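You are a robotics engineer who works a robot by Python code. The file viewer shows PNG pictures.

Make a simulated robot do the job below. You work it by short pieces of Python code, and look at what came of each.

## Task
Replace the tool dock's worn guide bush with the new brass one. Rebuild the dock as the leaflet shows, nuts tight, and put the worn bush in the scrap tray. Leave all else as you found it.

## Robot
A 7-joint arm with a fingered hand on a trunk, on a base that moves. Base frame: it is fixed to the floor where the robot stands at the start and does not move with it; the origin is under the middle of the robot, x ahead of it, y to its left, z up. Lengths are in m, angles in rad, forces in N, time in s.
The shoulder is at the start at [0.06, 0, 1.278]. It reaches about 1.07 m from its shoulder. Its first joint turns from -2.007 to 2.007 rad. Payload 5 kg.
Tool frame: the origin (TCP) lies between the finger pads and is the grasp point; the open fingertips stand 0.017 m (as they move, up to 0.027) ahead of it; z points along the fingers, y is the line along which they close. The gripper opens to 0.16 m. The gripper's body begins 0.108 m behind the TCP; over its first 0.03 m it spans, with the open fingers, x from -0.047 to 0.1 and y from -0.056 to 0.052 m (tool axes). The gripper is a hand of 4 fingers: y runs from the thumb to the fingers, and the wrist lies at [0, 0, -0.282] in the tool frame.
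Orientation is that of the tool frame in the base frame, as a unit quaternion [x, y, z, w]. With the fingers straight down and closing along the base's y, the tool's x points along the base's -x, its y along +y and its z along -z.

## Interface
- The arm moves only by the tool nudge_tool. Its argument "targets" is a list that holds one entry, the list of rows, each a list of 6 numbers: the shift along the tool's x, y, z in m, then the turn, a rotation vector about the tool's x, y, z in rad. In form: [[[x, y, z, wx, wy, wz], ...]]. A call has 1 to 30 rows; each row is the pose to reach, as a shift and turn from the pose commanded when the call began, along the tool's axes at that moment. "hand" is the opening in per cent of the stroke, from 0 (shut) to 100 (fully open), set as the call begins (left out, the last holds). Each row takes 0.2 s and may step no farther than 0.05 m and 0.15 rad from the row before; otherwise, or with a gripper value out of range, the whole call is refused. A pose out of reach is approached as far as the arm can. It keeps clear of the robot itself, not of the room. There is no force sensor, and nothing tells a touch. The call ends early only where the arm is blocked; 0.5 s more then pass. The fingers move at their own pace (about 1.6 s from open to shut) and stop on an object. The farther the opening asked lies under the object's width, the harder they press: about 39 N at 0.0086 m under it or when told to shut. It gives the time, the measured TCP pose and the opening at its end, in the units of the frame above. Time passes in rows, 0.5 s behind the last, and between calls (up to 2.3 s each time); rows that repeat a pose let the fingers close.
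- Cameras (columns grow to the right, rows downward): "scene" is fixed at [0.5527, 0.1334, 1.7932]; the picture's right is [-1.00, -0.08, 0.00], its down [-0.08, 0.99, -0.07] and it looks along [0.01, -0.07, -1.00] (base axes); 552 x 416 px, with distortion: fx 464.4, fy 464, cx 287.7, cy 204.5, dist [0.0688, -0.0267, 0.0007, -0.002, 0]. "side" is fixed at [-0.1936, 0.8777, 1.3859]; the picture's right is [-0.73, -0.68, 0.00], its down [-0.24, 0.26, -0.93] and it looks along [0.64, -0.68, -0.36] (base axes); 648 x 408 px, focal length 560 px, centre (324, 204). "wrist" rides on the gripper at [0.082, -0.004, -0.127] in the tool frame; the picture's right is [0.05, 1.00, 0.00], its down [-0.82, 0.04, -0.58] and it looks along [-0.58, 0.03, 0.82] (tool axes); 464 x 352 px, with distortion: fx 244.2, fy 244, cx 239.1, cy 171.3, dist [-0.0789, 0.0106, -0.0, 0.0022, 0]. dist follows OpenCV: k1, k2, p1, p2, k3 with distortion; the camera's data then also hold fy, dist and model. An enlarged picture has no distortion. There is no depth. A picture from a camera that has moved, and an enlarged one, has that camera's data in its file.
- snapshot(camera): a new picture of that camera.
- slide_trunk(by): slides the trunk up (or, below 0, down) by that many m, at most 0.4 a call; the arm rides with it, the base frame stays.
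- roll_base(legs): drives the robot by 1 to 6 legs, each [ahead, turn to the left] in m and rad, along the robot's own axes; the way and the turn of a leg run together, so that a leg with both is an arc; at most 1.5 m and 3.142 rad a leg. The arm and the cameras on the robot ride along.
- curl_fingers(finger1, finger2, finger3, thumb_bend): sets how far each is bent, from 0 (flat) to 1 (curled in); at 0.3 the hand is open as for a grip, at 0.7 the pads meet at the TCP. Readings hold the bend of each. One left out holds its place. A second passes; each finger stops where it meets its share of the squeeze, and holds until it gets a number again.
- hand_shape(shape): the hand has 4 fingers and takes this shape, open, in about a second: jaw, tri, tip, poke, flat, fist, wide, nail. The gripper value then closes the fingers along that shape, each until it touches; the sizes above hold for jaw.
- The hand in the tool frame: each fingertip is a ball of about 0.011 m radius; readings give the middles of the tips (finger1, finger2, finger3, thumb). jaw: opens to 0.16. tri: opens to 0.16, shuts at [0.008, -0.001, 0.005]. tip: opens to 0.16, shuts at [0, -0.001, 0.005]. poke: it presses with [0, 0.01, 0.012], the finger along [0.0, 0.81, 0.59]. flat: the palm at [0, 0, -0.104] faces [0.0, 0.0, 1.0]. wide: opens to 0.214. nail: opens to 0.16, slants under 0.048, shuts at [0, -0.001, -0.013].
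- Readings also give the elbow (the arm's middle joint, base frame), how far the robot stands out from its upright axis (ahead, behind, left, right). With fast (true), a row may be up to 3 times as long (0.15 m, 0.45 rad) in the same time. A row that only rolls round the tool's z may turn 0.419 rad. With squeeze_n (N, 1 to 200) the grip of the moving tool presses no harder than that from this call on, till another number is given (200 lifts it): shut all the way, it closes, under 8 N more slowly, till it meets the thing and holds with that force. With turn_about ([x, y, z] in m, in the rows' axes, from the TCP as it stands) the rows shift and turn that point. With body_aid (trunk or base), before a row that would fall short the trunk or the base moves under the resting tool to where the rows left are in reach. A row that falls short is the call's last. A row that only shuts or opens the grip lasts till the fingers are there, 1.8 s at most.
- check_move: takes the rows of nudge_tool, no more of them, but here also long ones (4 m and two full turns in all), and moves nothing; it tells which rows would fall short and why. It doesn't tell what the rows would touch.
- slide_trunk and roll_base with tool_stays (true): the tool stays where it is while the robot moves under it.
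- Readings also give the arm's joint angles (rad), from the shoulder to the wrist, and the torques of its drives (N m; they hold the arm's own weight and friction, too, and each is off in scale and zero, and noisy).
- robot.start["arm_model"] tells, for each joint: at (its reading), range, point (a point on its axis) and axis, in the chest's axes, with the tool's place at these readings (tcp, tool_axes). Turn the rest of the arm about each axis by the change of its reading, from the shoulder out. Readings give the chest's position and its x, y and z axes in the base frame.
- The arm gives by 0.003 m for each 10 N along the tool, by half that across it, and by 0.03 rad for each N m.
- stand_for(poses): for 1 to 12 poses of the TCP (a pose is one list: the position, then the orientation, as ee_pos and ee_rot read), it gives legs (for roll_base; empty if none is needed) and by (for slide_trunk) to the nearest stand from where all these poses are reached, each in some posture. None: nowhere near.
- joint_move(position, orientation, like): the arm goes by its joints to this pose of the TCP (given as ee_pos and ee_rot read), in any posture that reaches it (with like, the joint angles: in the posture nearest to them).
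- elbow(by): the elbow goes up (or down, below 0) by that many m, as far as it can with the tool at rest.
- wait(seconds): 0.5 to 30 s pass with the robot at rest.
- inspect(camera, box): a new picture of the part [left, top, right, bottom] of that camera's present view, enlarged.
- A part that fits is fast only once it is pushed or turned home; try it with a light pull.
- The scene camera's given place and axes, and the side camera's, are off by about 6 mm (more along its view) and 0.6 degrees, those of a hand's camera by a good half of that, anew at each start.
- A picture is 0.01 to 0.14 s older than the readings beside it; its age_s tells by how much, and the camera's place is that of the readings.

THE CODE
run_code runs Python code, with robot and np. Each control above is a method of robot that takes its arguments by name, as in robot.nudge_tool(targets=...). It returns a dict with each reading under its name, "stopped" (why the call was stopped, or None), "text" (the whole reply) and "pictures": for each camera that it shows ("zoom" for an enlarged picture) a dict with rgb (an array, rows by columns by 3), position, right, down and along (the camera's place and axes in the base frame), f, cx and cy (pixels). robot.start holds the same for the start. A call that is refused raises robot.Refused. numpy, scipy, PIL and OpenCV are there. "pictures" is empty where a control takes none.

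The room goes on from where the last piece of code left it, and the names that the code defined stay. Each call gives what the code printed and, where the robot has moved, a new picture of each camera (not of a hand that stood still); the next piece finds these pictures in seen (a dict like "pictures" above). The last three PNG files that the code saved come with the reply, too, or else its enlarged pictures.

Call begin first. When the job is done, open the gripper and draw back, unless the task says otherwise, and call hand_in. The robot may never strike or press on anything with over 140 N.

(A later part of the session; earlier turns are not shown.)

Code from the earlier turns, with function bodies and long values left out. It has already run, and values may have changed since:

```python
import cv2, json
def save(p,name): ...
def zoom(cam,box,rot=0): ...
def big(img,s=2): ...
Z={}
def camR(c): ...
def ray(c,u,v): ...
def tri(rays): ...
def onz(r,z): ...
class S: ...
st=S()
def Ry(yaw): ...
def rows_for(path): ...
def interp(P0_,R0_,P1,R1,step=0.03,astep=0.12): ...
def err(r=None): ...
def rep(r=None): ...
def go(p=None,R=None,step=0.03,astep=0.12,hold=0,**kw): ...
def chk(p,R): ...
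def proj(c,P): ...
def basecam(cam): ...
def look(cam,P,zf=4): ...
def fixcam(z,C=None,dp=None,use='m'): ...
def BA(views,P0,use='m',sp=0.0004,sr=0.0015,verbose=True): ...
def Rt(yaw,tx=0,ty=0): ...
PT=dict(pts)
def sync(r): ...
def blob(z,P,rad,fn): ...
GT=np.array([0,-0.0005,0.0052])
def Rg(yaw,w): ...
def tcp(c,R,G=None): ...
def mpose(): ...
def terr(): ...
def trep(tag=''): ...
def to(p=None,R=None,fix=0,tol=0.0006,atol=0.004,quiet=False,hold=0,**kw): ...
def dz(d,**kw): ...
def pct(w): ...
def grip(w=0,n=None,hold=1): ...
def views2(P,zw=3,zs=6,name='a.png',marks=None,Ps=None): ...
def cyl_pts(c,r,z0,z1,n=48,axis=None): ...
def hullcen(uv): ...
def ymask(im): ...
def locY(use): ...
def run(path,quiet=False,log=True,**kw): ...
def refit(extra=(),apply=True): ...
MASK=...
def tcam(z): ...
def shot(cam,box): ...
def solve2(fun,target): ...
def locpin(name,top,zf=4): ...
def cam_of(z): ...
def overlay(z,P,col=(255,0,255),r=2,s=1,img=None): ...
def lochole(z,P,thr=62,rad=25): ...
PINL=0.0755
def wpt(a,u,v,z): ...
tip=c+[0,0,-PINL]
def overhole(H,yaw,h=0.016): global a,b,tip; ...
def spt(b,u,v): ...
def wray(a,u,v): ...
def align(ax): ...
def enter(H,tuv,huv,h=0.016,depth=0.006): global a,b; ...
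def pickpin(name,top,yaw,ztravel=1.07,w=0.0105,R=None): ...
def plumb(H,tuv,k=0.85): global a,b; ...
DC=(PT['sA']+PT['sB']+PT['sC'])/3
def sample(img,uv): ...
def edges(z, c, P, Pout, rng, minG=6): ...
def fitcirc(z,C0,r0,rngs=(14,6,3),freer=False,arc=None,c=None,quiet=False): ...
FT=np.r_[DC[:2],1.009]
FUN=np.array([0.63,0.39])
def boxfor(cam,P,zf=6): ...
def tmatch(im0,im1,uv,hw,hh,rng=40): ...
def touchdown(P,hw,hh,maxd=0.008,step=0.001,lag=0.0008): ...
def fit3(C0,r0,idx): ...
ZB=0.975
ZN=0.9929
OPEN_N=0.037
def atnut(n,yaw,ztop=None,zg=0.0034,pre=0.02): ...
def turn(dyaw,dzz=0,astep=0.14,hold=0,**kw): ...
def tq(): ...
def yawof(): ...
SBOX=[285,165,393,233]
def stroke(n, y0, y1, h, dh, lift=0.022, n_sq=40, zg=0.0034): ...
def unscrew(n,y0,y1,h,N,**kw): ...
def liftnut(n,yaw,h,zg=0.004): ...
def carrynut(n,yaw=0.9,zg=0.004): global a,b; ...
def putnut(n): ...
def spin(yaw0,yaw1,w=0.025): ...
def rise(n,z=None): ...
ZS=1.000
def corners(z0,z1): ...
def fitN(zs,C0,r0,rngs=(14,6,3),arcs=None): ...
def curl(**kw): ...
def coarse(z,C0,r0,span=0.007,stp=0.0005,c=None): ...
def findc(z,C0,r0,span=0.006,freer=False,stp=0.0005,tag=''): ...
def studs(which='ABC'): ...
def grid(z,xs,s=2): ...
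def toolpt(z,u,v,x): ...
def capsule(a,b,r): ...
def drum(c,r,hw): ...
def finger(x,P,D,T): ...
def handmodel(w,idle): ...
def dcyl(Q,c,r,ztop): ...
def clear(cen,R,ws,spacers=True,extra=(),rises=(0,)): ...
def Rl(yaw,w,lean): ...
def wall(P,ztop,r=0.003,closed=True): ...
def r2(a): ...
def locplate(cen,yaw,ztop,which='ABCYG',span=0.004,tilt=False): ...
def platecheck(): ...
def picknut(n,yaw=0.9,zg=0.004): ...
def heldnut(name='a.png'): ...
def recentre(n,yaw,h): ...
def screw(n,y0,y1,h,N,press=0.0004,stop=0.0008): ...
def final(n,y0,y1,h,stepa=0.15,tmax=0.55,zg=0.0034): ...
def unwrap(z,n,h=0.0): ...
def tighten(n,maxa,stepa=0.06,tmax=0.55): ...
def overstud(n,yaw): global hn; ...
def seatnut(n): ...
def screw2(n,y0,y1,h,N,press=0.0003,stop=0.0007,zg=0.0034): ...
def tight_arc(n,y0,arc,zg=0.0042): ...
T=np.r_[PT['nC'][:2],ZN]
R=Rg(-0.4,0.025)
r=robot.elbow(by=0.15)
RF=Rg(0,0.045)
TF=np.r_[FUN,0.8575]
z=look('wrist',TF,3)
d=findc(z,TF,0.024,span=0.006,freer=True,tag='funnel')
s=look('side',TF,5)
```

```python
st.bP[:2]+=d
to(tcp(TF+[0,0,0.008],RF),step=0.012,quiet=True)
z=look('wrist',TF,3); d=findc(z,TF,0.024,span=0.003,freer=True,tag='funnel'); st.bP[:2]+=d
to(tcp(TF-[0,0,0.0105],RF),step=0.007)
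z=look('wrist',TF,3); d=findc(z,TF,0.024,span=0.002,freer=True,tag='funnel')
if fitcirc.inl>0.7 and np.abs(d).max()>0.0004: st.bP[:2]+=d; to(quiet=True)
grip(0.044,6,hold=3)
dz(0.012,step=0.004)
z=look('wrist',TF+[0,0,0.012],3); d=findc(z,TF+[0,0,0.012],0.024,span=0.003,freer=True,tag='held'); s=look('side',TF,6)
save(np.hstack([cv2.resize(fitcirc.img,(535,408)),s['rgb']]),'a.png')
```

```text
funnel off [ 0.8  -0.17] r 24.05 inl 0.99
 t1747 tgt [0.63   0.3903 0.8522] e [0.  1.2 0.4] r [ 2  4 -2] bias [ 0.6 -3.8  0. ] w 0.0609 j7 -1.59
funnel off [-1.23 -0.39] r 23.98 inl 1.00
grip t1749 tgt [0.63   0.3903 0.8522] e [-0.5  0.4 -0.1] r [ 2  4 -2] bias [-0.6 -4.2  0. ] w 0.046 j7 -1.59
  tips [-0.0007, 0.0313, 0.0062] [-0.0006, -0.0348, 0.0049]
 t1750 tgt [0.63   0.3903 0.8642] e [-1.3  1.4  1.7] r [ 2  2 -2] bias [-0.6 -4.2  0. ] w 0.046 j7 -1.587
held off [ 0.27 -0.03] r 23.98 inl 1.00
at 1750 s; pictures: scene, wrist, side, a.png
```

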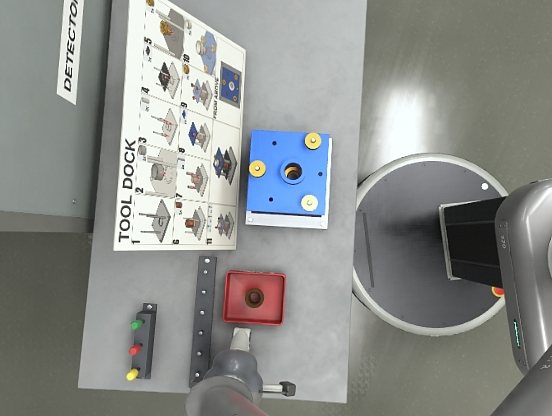

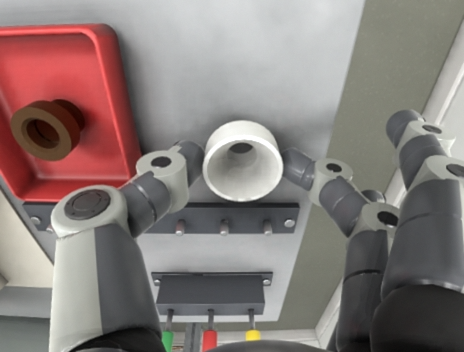

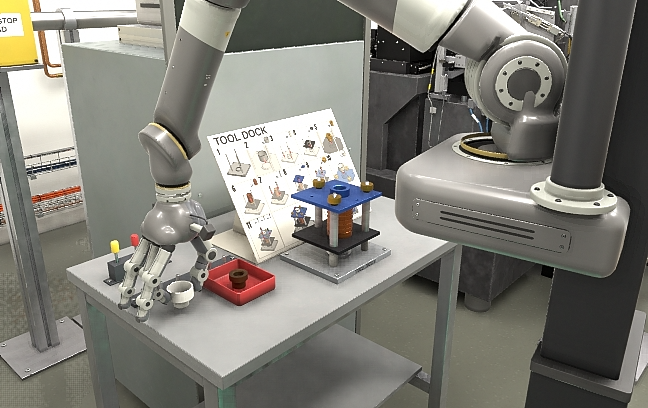

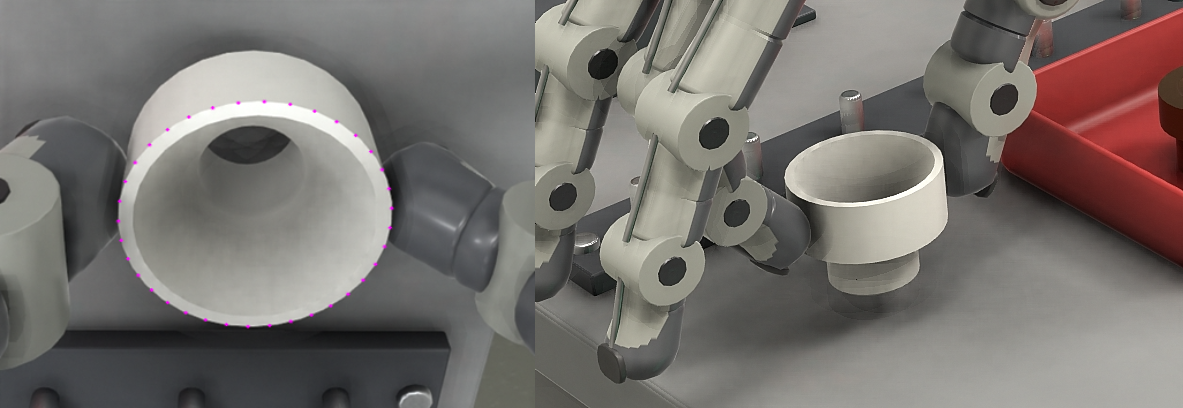

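```python
to(tcp(np.r_[FUN,1.08],RF),quiet=True,step=0.035)
BT=np.r_[DC[:2],0.991]; st.bP[:]=[0,-0.003,0]
to(tcp(np.r_[DC[:2],1.08],RF),quiet=True,step=0.035)
to(tcp(BT+[0,0,0.027+0.035],RF),step=0.01)
c=st.tP+st.tR.apply(GT); Th=c+[0,0,0.0105]
z=look('wrist',Th,3); dh=findc(z,Th,0.024,span=0.003,freer=True,tag='held'); i0=fitcirc.img
z=look('wrist',BT,4); db=findc(z,BT,0.022,span=0.004,freer=True,tag='boss'); i1=fitcirc.img
s=look('side',BT+[0,0,0.025],6)
save(np.hstack([cv2.resize(i0,(535,408)),cv2.resize(i1,(535,408)),s['rgb'][:,100:550]]),'a.png')
```

```text
t1756 tgt [0.5583 0.0236 1.0582] e [-0.2  1.6  0.1] r [-4  0  0] bias [ 0. -3.  0.] w 0.0461 j7 -2.33
held off [ 0.38 -0.04] r 23.96 inl 0.84
boss off [-0.   -0.83] r 21.93 inl 0.54
at 1756 s; pictures: scene, wrist, side, a.png
```

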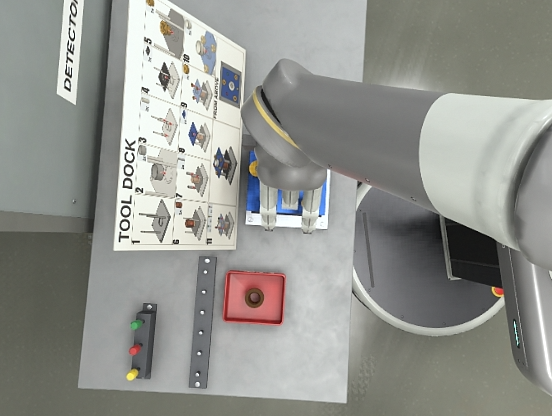

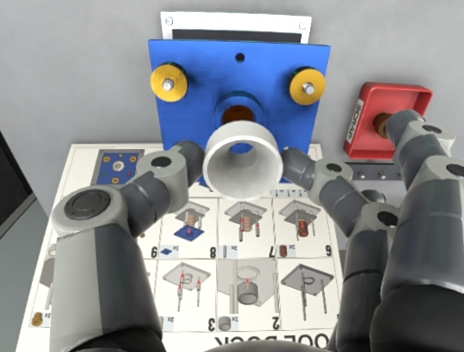

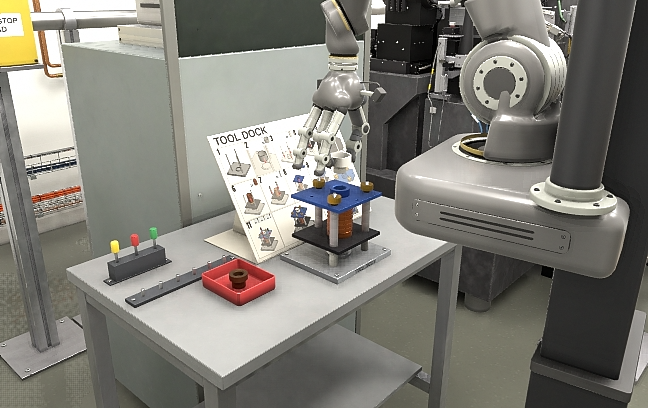

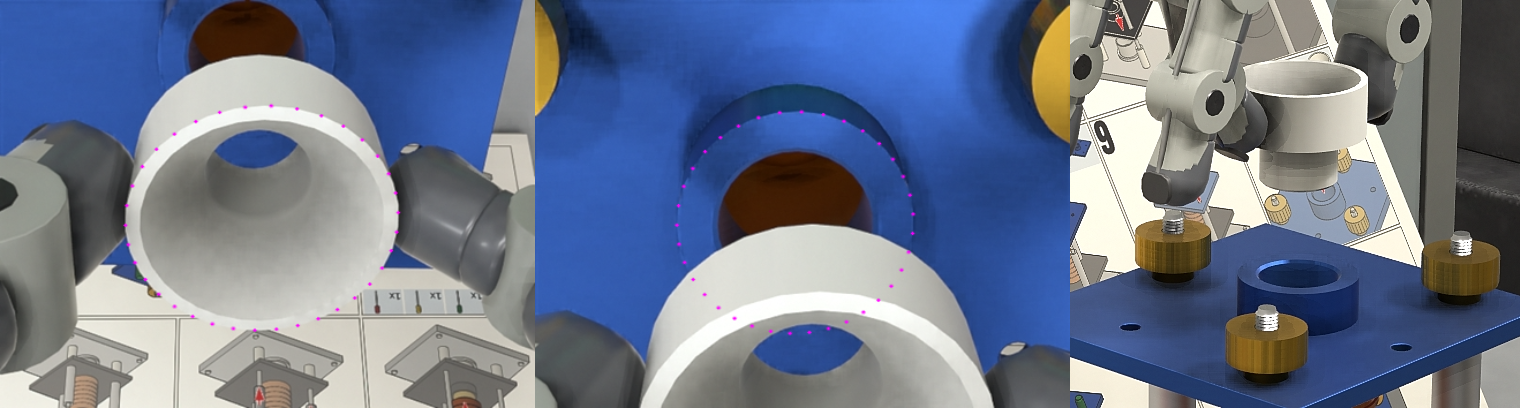

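```python
print(st.last['fingertips'])
st.bP[:2]+=db-dh
to(tcp(BT+[0,0,0.027+0.003],RF),step=0.008)
z=look('wrist',BT+[0,0,0.005],4); s=look('side',BT+[0,0,0.015],8)
db2=findc(z,BT,0.022,span=0.003,freer=False,tag='boss')
save(np.hstack([cv2.resize(fitcirc.img,(535,408)),s['rgb']]),'a.png')
```

```text
[[0.0299, 0.0942, 0.0039], [-0.0007, 0.0313, 0.0062], [-0.0297, 0.0939, 0.0036], [-0.0006, -0.0348, 0.0049]]
 t1757 tgt [0.5583 0.0236 1.0262] e [0.6 1.7 0.4] r [-4  2  0] bias [-0.4 -3.8  0. ] w 0.0461 j7 -2.374
boss off [ 0.11 -0.68] r 22.00 inl 0.46
at 1757 s; pictures: scene, wrist, side, a.png
```

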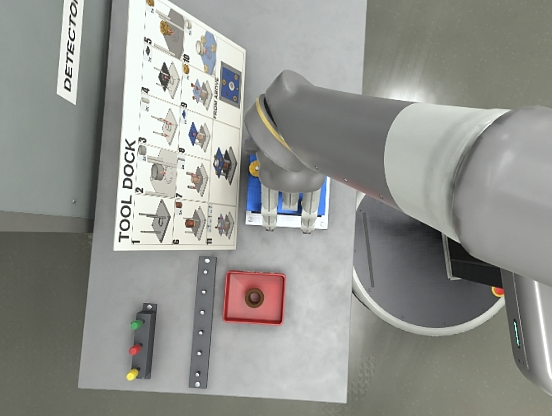

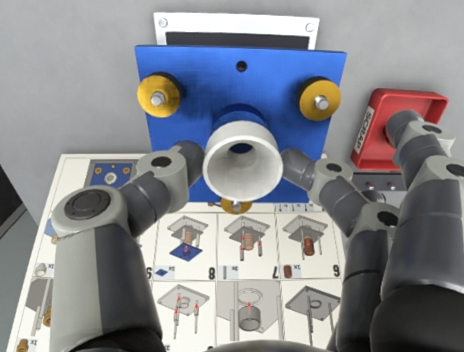

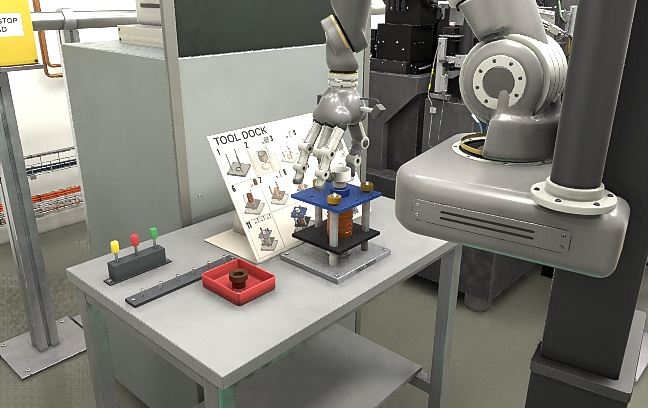

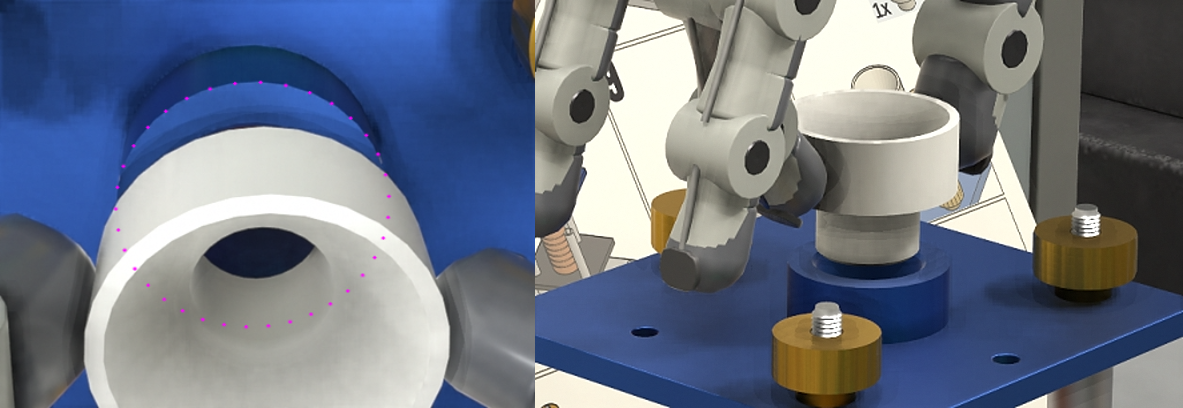

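```python
st.bP[:2]+=0.6*(db2-dh)
for dd in (0.003,0.003,0.004,0.005,0.004,0.0015):
    dz(-dd,step=0.002,quiet=True); c=st.tP+st.tR.apply(GT); Th=c+[0,0,0.0105]
    z=look('wrist',Th,3); d=findc(z,Th,0.024,span=0.003,freer=True,tag='cz %.4f ez %.1f held'%(c[2],terr()[0][2]*1000))
    if terr()[0][2]>0.003 or np.abs(d-dh).max()>0.001: break
s=shot('side',SBOX)
save(np.hstack([cv2.resize(fitcirc.img,(535,408)),s['rgb']]),'a.png')
```

```text
cz 1.0180 ez -0.9 held off [ 0.42 -0.04] r 23.98 inl 1.00
cz 1.0150 ez -0.3 held off [ 0.41 -0.04] r 23.99 inl 1.00
cz 1.0110 ez -1.1 held off [ 0.42 -0.03] r 23.98 inl 1.00
cz 1.0060 ez -0.5 held off [ 0.43 -0.03] r 23.99 inl 1.00
cz 1.0020 ez -1.2 held off [ 0.43 -0.03] r 23.99 inl 1.00
cz 1.0005 ez -0.2 held off [ 0.4  -0.04] r 24.01 inl 1.00
at 1762 s; pictures: scene, wrist, side, a.png
```

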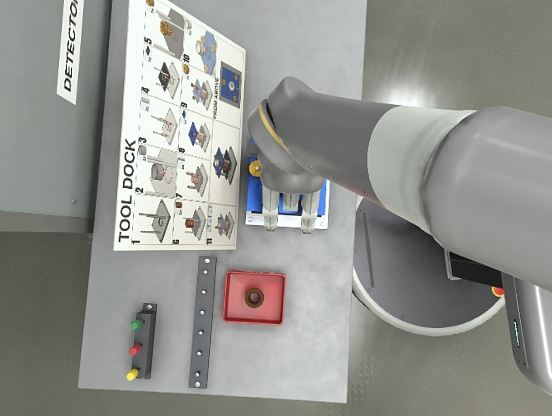

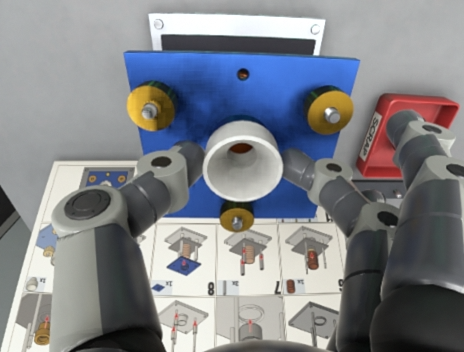

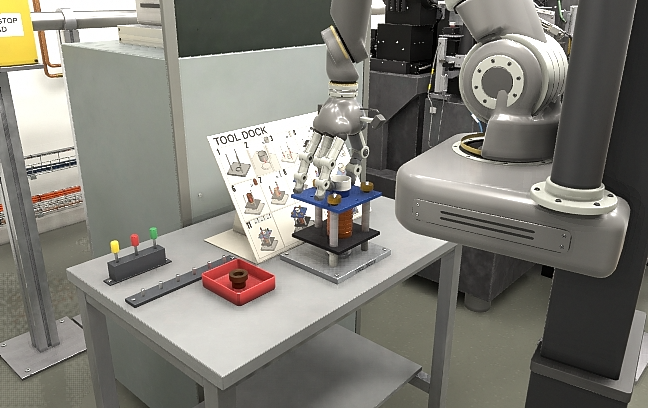

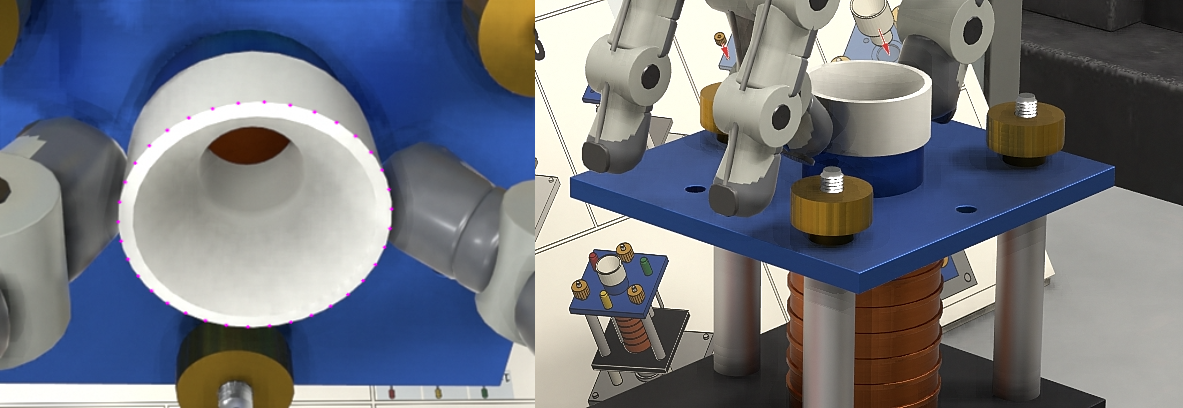

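```python
dz(-0.002,step=0.001); grip(0.062); dz(0.03,step=0.012,quiet=True); dz(0.04,quiet=True)
s=shot('side',SBOX)
save(np.hstack([Z['side0']['rgb'],s['rgb']]),'a.png')
t=look('wrist',np.r_[DC[:2],ZB],2)
ims=[];D={}
for k in ['nB','nC','pY','pR','pG']:
    if k[0]=='n': T=np.r_[PT[k][:2],ZS]; r0=0.003
    else: T=np.r_[PT[k][:2],ZB]; r0=0.0039
    z=look('wrist',T,6); D[k]=findc(z,T,r0,span=0.004,stp=0.0003,tag=k); ims.append(fitcirc.img[50:300,100:360])
save(np.hstack(ims),'b.png')
```

```text
t1763 tgt [0.5583 0.0236 1.0037] e [0.2 0.9 1.5] r [-4  0  0] bias [-0.6 -4.2  0. ] w 0.043 j7 -2.395
grip t1764 tgt [0.5583 0.0236 1.0037] e [ 1.2  1.2 -1.2] r [-4  0  0] bias [-0.6 -4.2  0. ] w 0.062 j7 -2.395
  tips [-0.0002, 0.041, 0.0063] [-0.0005, -0.0427, 0.0042]
nB off [ 0.19 -0.69] r 3.00 inl 1.00
nC off [ 0.26 -0.62] r 3.00 inl 1.00
pY off [-0.14  0.16] r 3.90 inl 1.00
pR off [ 0.17 -0.44] r 3.90 inl 0.71
pG off [-0.28 -0.44] r 3.90 inl 0.91
at 1766 s; pictures: scene, wrist, side, a.png, b.png
```

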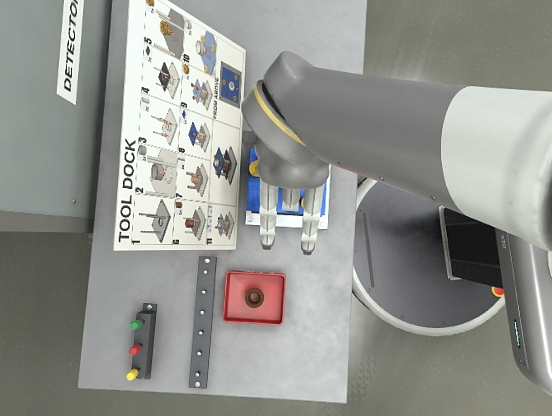

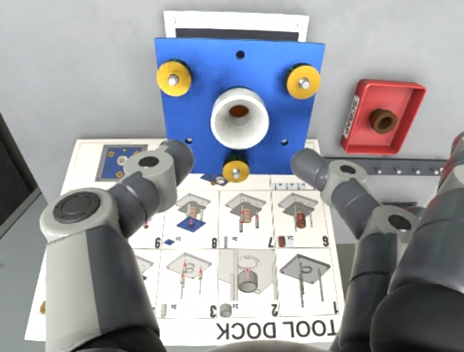

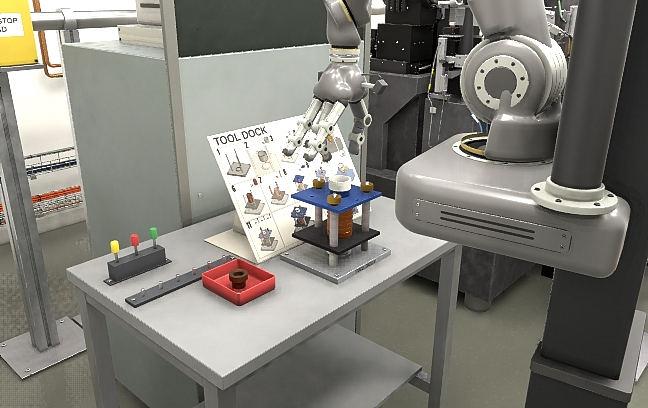

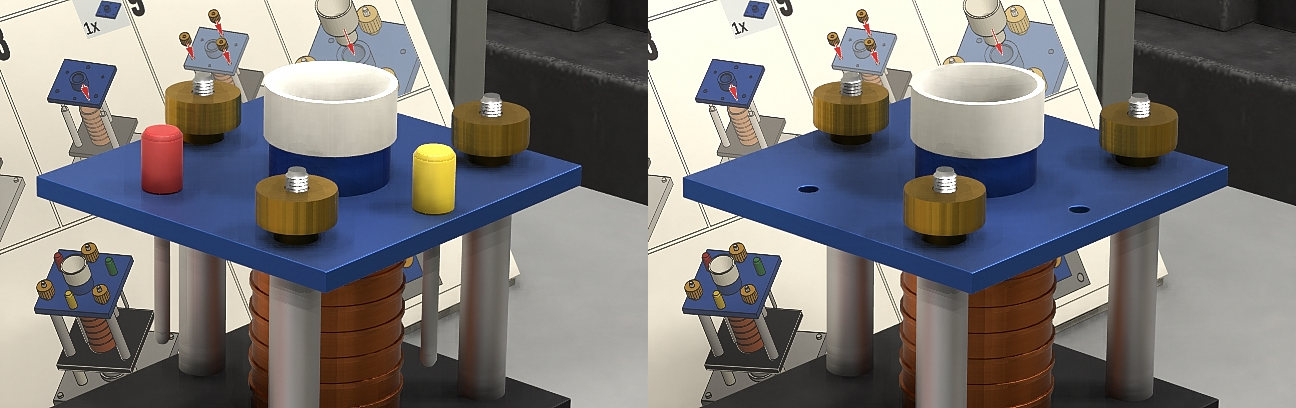

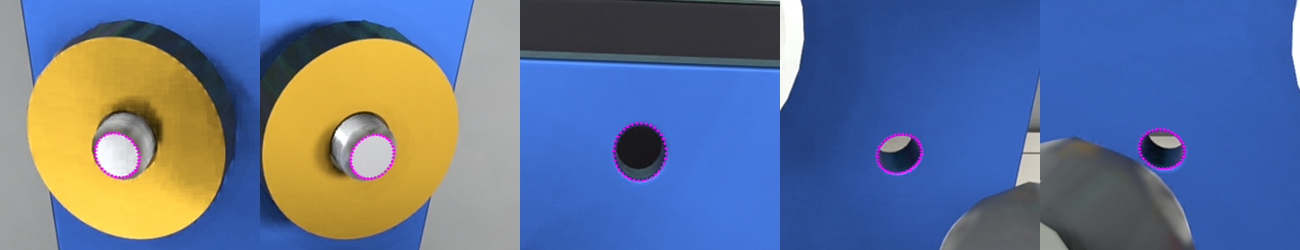

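```python
p1=shot('wrist',[60,110,180,200])['rgb']; p2=shot('wrist',[230,160,350,250])['rgb']
dz(0.04,quiet=True); st.bP[:]=0
r=robot.elbow(by=0.15); st.last=r
top=np.r_[PT['h2'][:2],0.905]
R=Rg(1.0,0.012)
to(tcp(np.r_[0.70,0.30,1.11],R),R,hand=pct(0.028),quiet=True)
to(tcp(np.r_[top[:2],1.0],R),R,quiet=True)
p3=shot('scene',[200,50,280,130])['rgb']; p4=shot('scene',[190,190,270,260])['rgb']
save(np.hstack([cv2.resize(np.ascontiguousarray(p1[::-1,::-1]),(548,416)),cv2.resize(np.ascontiguousarray(p2[::-1,::-1]),(548,416))]),'a.png')
save(np.hstack([cv2.resize(np.ascontiguousarray(np.rot90(p3,-1)),(552,552)),cv2.resize(np.ascontiguousarray(np.rot90(p4,-1)),(552,552))]),'b.png')
s=look('side',top-[0,0,0.02],6); save(overlay(s,[top,PT['h2']]),'c.png')
print(MASK.keys())
```

```text
dict_keys(['pY', 'pR', 'pG'])
at 1772 s; pictures: scene, wrist, side, a.png, b.png, c.png
```

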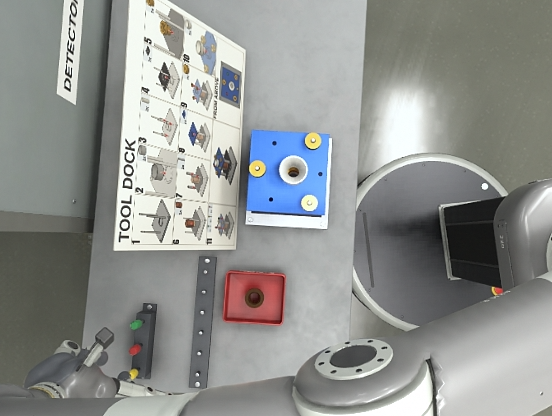

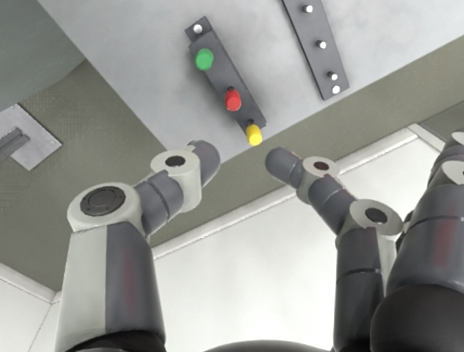

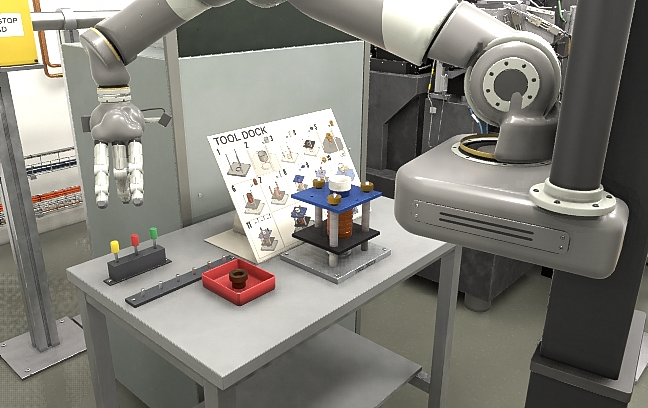

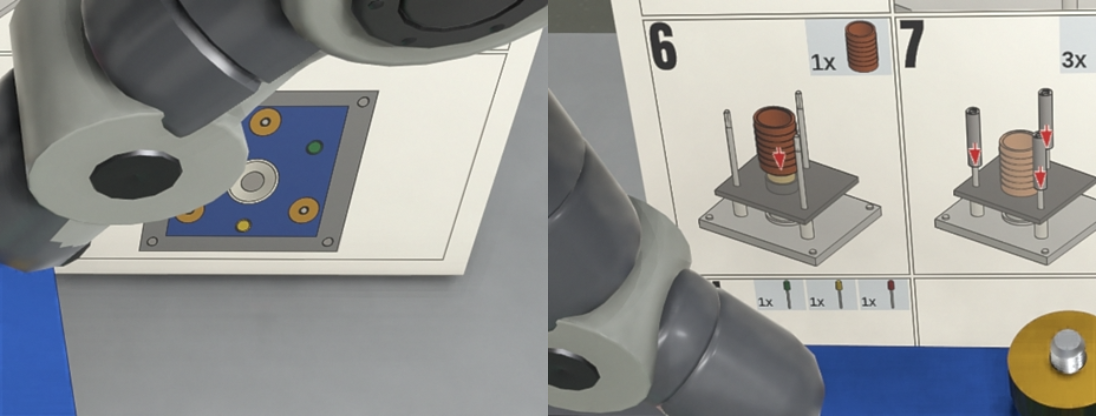

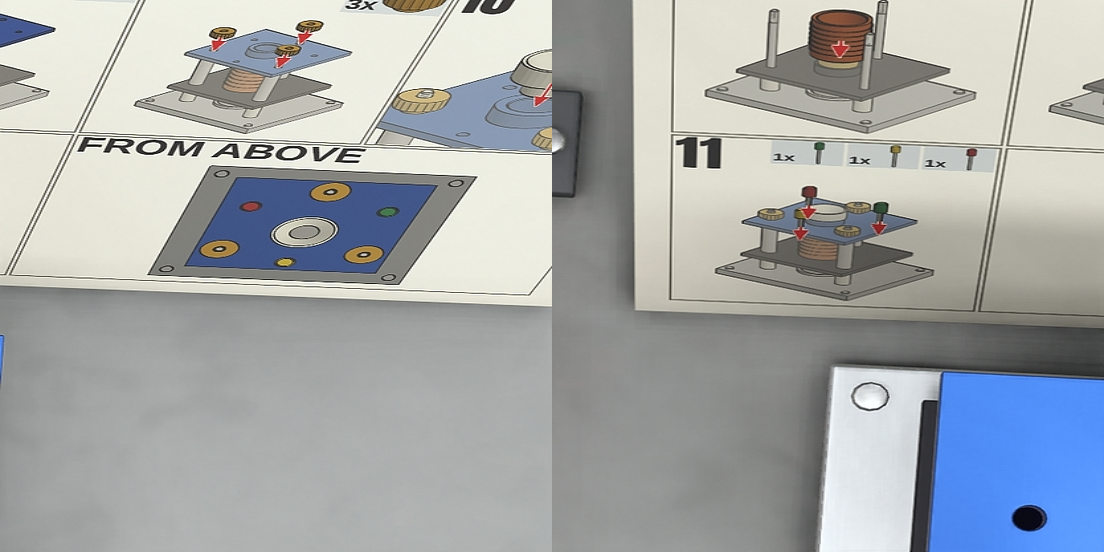

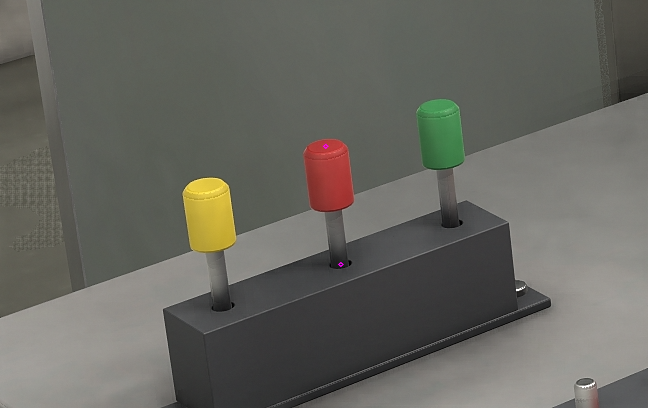

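```python
top=np.r_[PT['h1'][:2],0.905]
pickpin('pG',top,1.0,ztravel=1.0,w=0.0115)
dz(0.02,step=0.005,quiet=True); dz(0.035,step=0.008)
c=st.tP+st.tR.apply(GT)
a,b=views2(c-[0,0,0.045],zw=3,zs=6,name='b.png',marks=[c-[0,0,PINL],PT['h1']])
```

```text
pin seen at offset [ 2.23 -4.98] area ratio 0.97
pin seen at offset [ 0.15 -0.01] area ratio 0.96
 t1775 tgt [0.8278 0.3222 0.905 ] e [2.6 1.  1. ] r [ 2 -1  1] bias [ 2.4 -5.   0. ] w 0.0271 j7 -2.747
grip t1777 tgt [0.8278 0.3222 0.905 ] e [2.5 0.9 1.1] r [ 2 -1  1] bias [ 2.4 -5.   0. ] w 0.0123 j7 -2.747
  tips [-0.0004, 0.0157, 0.0059] [0.0001, -0.0183, 0.0041]
[0.16, 0.68, 0.18, 0.67]
 t1780 tgt [0.8278 0.3222 0.96  ] e [ 3.5 -0.  -0.5] r [ 2 -1  1] bias [ 2.4 -5.   0. ] w 0.0117 j7 -2.779
at 1780 s; pictures: scene, wrist, side, a.png, b.png
```

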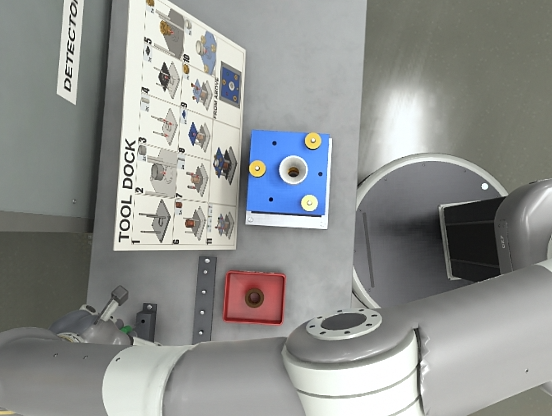

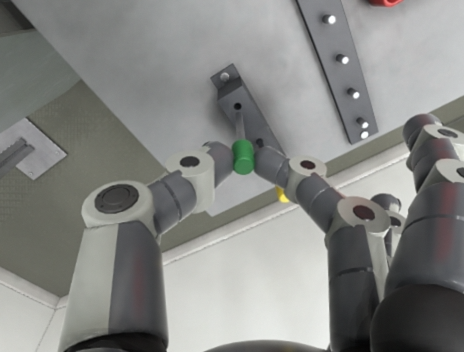

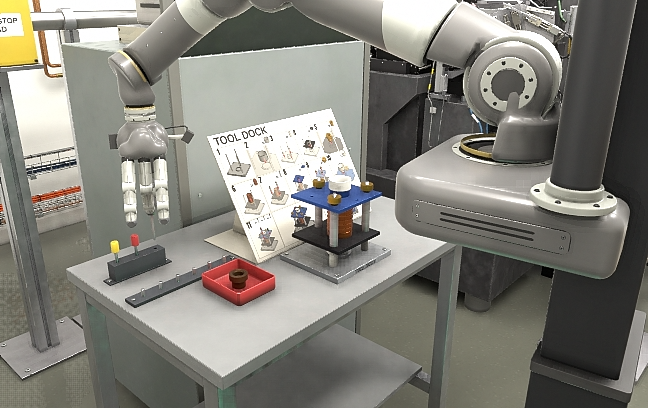

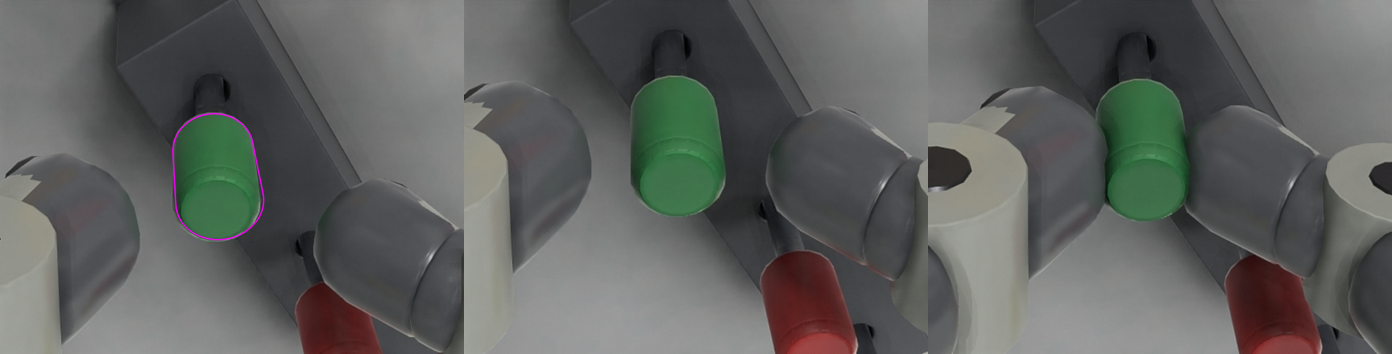

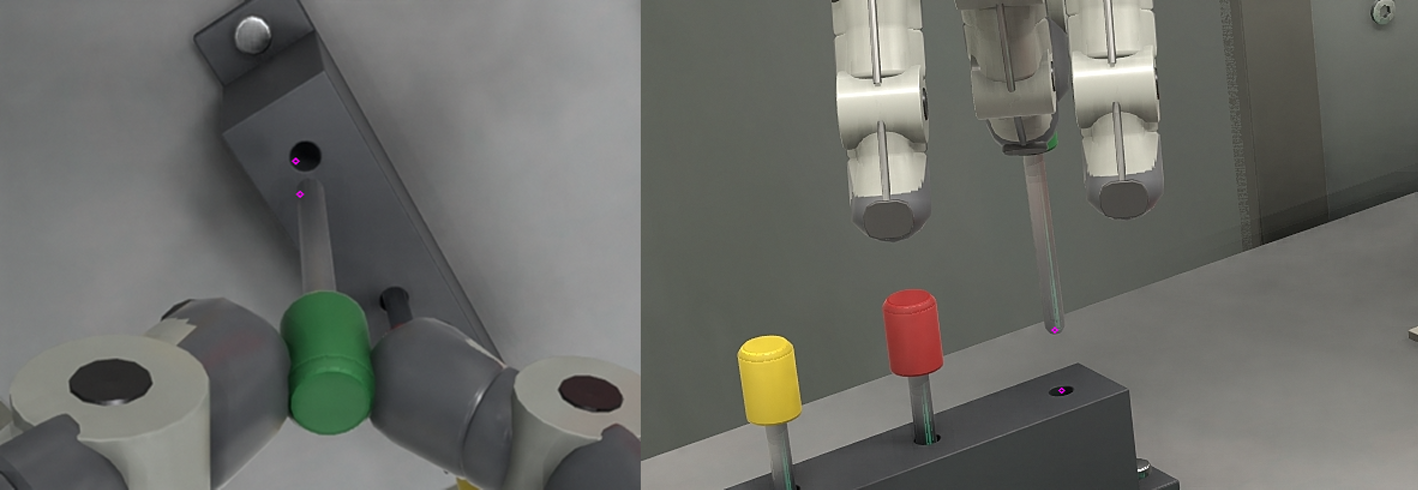

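```python
def carry(yaw):
    R=Rg(1.0,0.012); c=st.tP+st.tR.apply(GT)
    to(tcp(np.r_[c[:2],1.0],R),R,quiet=True,step=0.03); to(tcp([0.62,0.30,1.12],R),R,quiet=True,step=0.035)
    R=Rg(yaw,0.012); to(tcp([0.57,0.14,1.125],R),R,quiet=True,step=0.03)
carry(-0.92)
H=np.r_[PT['pG'][:2],ZB]
overhole(H,-0.92,h=0.016)
```

```text
t1789 tgt [ 0.5952 -0.0255  1.0717] e [0.6 6.1 1.7] r [-2 -2 -1] bias [0. 0. 0.] w 0.0116 j7 -1.623
at 1789 s; pictures: scene, wrist, side, a.png
```

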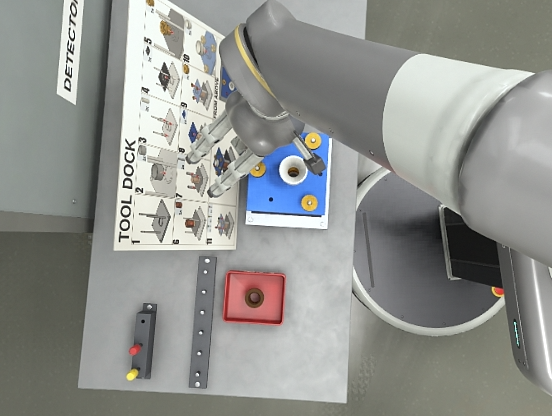

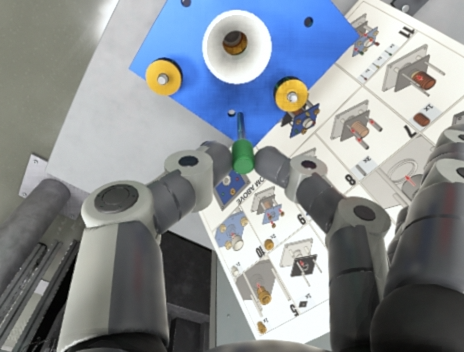

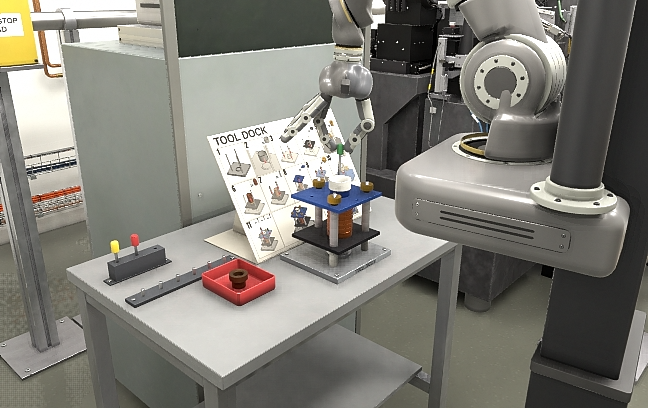

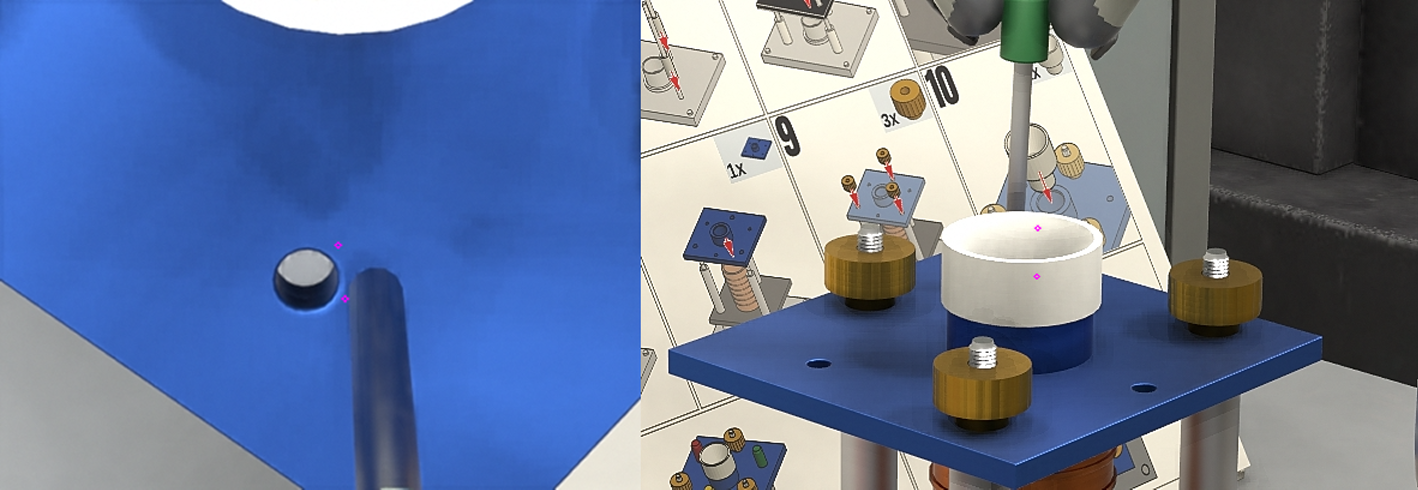

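```python
z=look('wrist',H,6); d=findc(z,H,0.0039,span=0.008,stp=0.0004,tag='hole'); st.bP[:2]+=d
plumb(H,(376,293),k=0.95)
```

```text
hole off [-0.12 -5.74] r 3.90 inl 0.93
axis in tool [ 0.0247 -0.0191  0.9995]
 t1790 tgt [ 0.5953 -0.0253  1.0717] e [ 1.8 -0.   0.6] r [-1 -1  4] bias [-0.1 -5.7  0. ] w 0.0116 j7 -1.581
at 1790 s; pictures: scene, wrist, side, a.png
```

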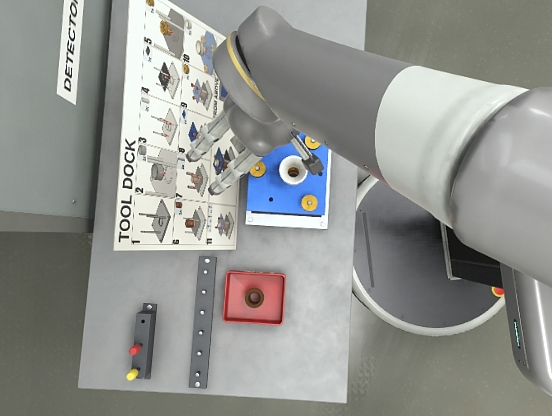

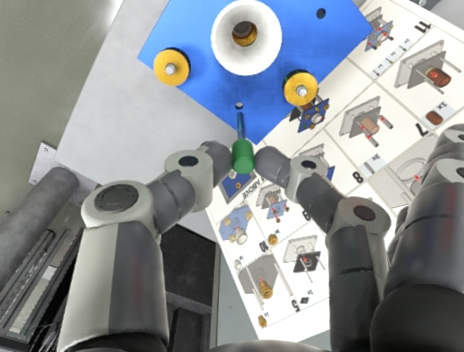

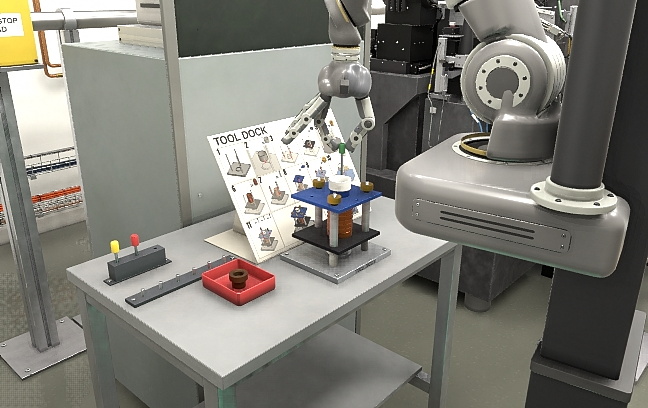

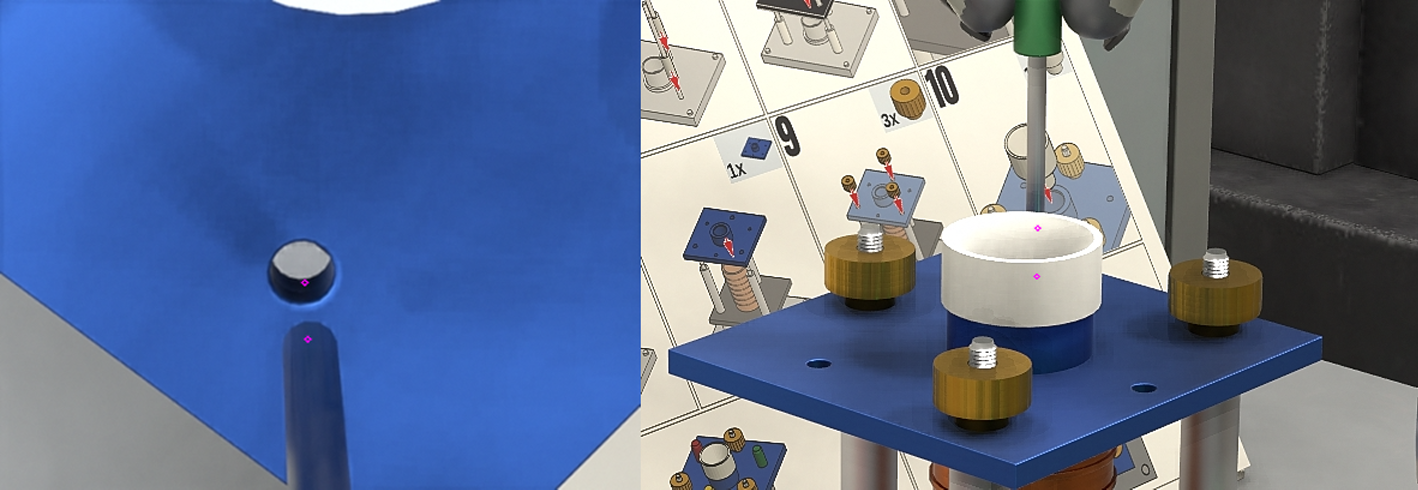

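```python
tipc=wpt(a,311,347,tip[2]+0.00275); hole=wpt(a,301,272,H[2]); d=hole-tipc; d[2]=0; print(d)
to(st.tP+d,quiet=True); dz(-0.013,step=0.005)
tip=tip+d-[0,0,0.013]
a,b=views2(H+[0,0,0.005],zw=6,zs=6,marks=[tip+[0,0,0.00275],H+d],Ps=H+[0,0,0.03])
```

```text
[-0.0012  0.0003  0.    ]
 t1791 tgt [ 0.5941 -0.025   1.0587] e [ 0.6 -0.5 -0.3] r [1 0 1] bias [-0.1 -5.7  0. ] w 0.0116 j7 -1.592
at 1791 s; pictures: scene, wrist, side, a.png
```

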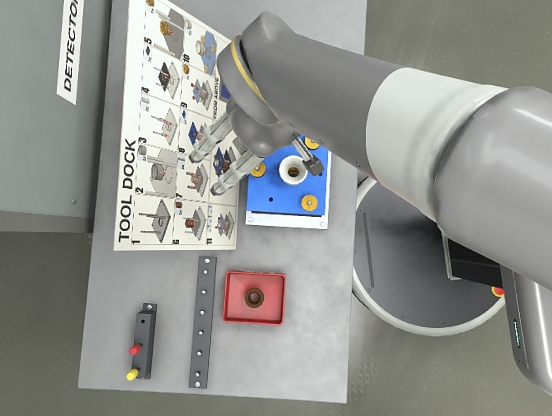

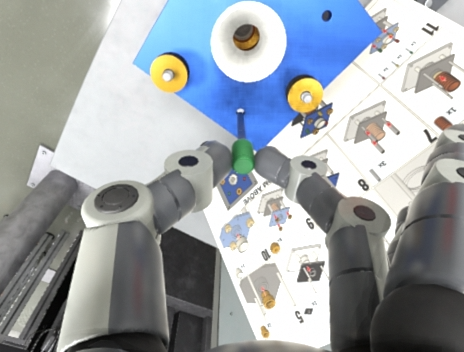

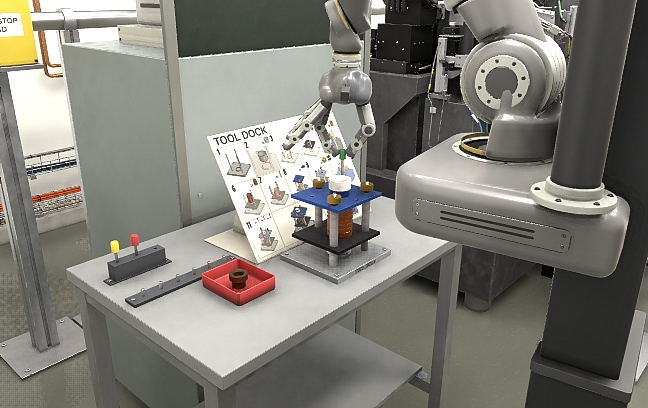

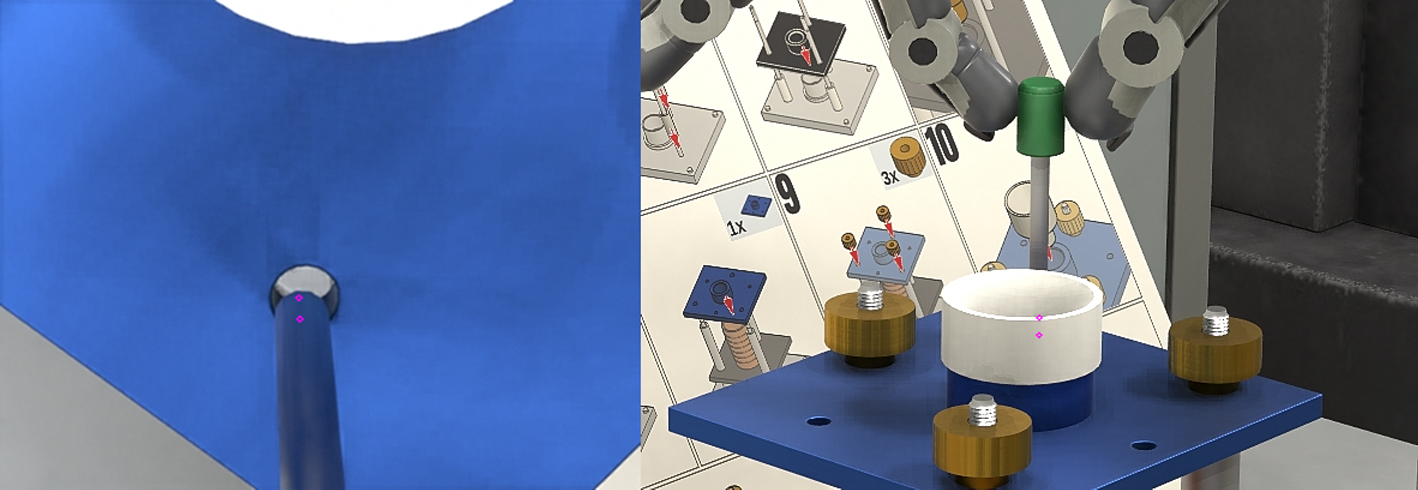

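```python
dz(-0.012,step=0.003)
a,b=views2(H+[0,0,0.025],zw=4,zs=6,Ps=H+[0,0,0.03])
```

```text
t1792 tgt [ 0.5941 -0.025   1.0467] e [-0.5 -0.9 -0.3] r [1 0 1] bias [-0.1 -5.7  0. ] w 0.0116 j7 -1.6
at 1792 s; pictures: scene, wrist, side, a.png
```

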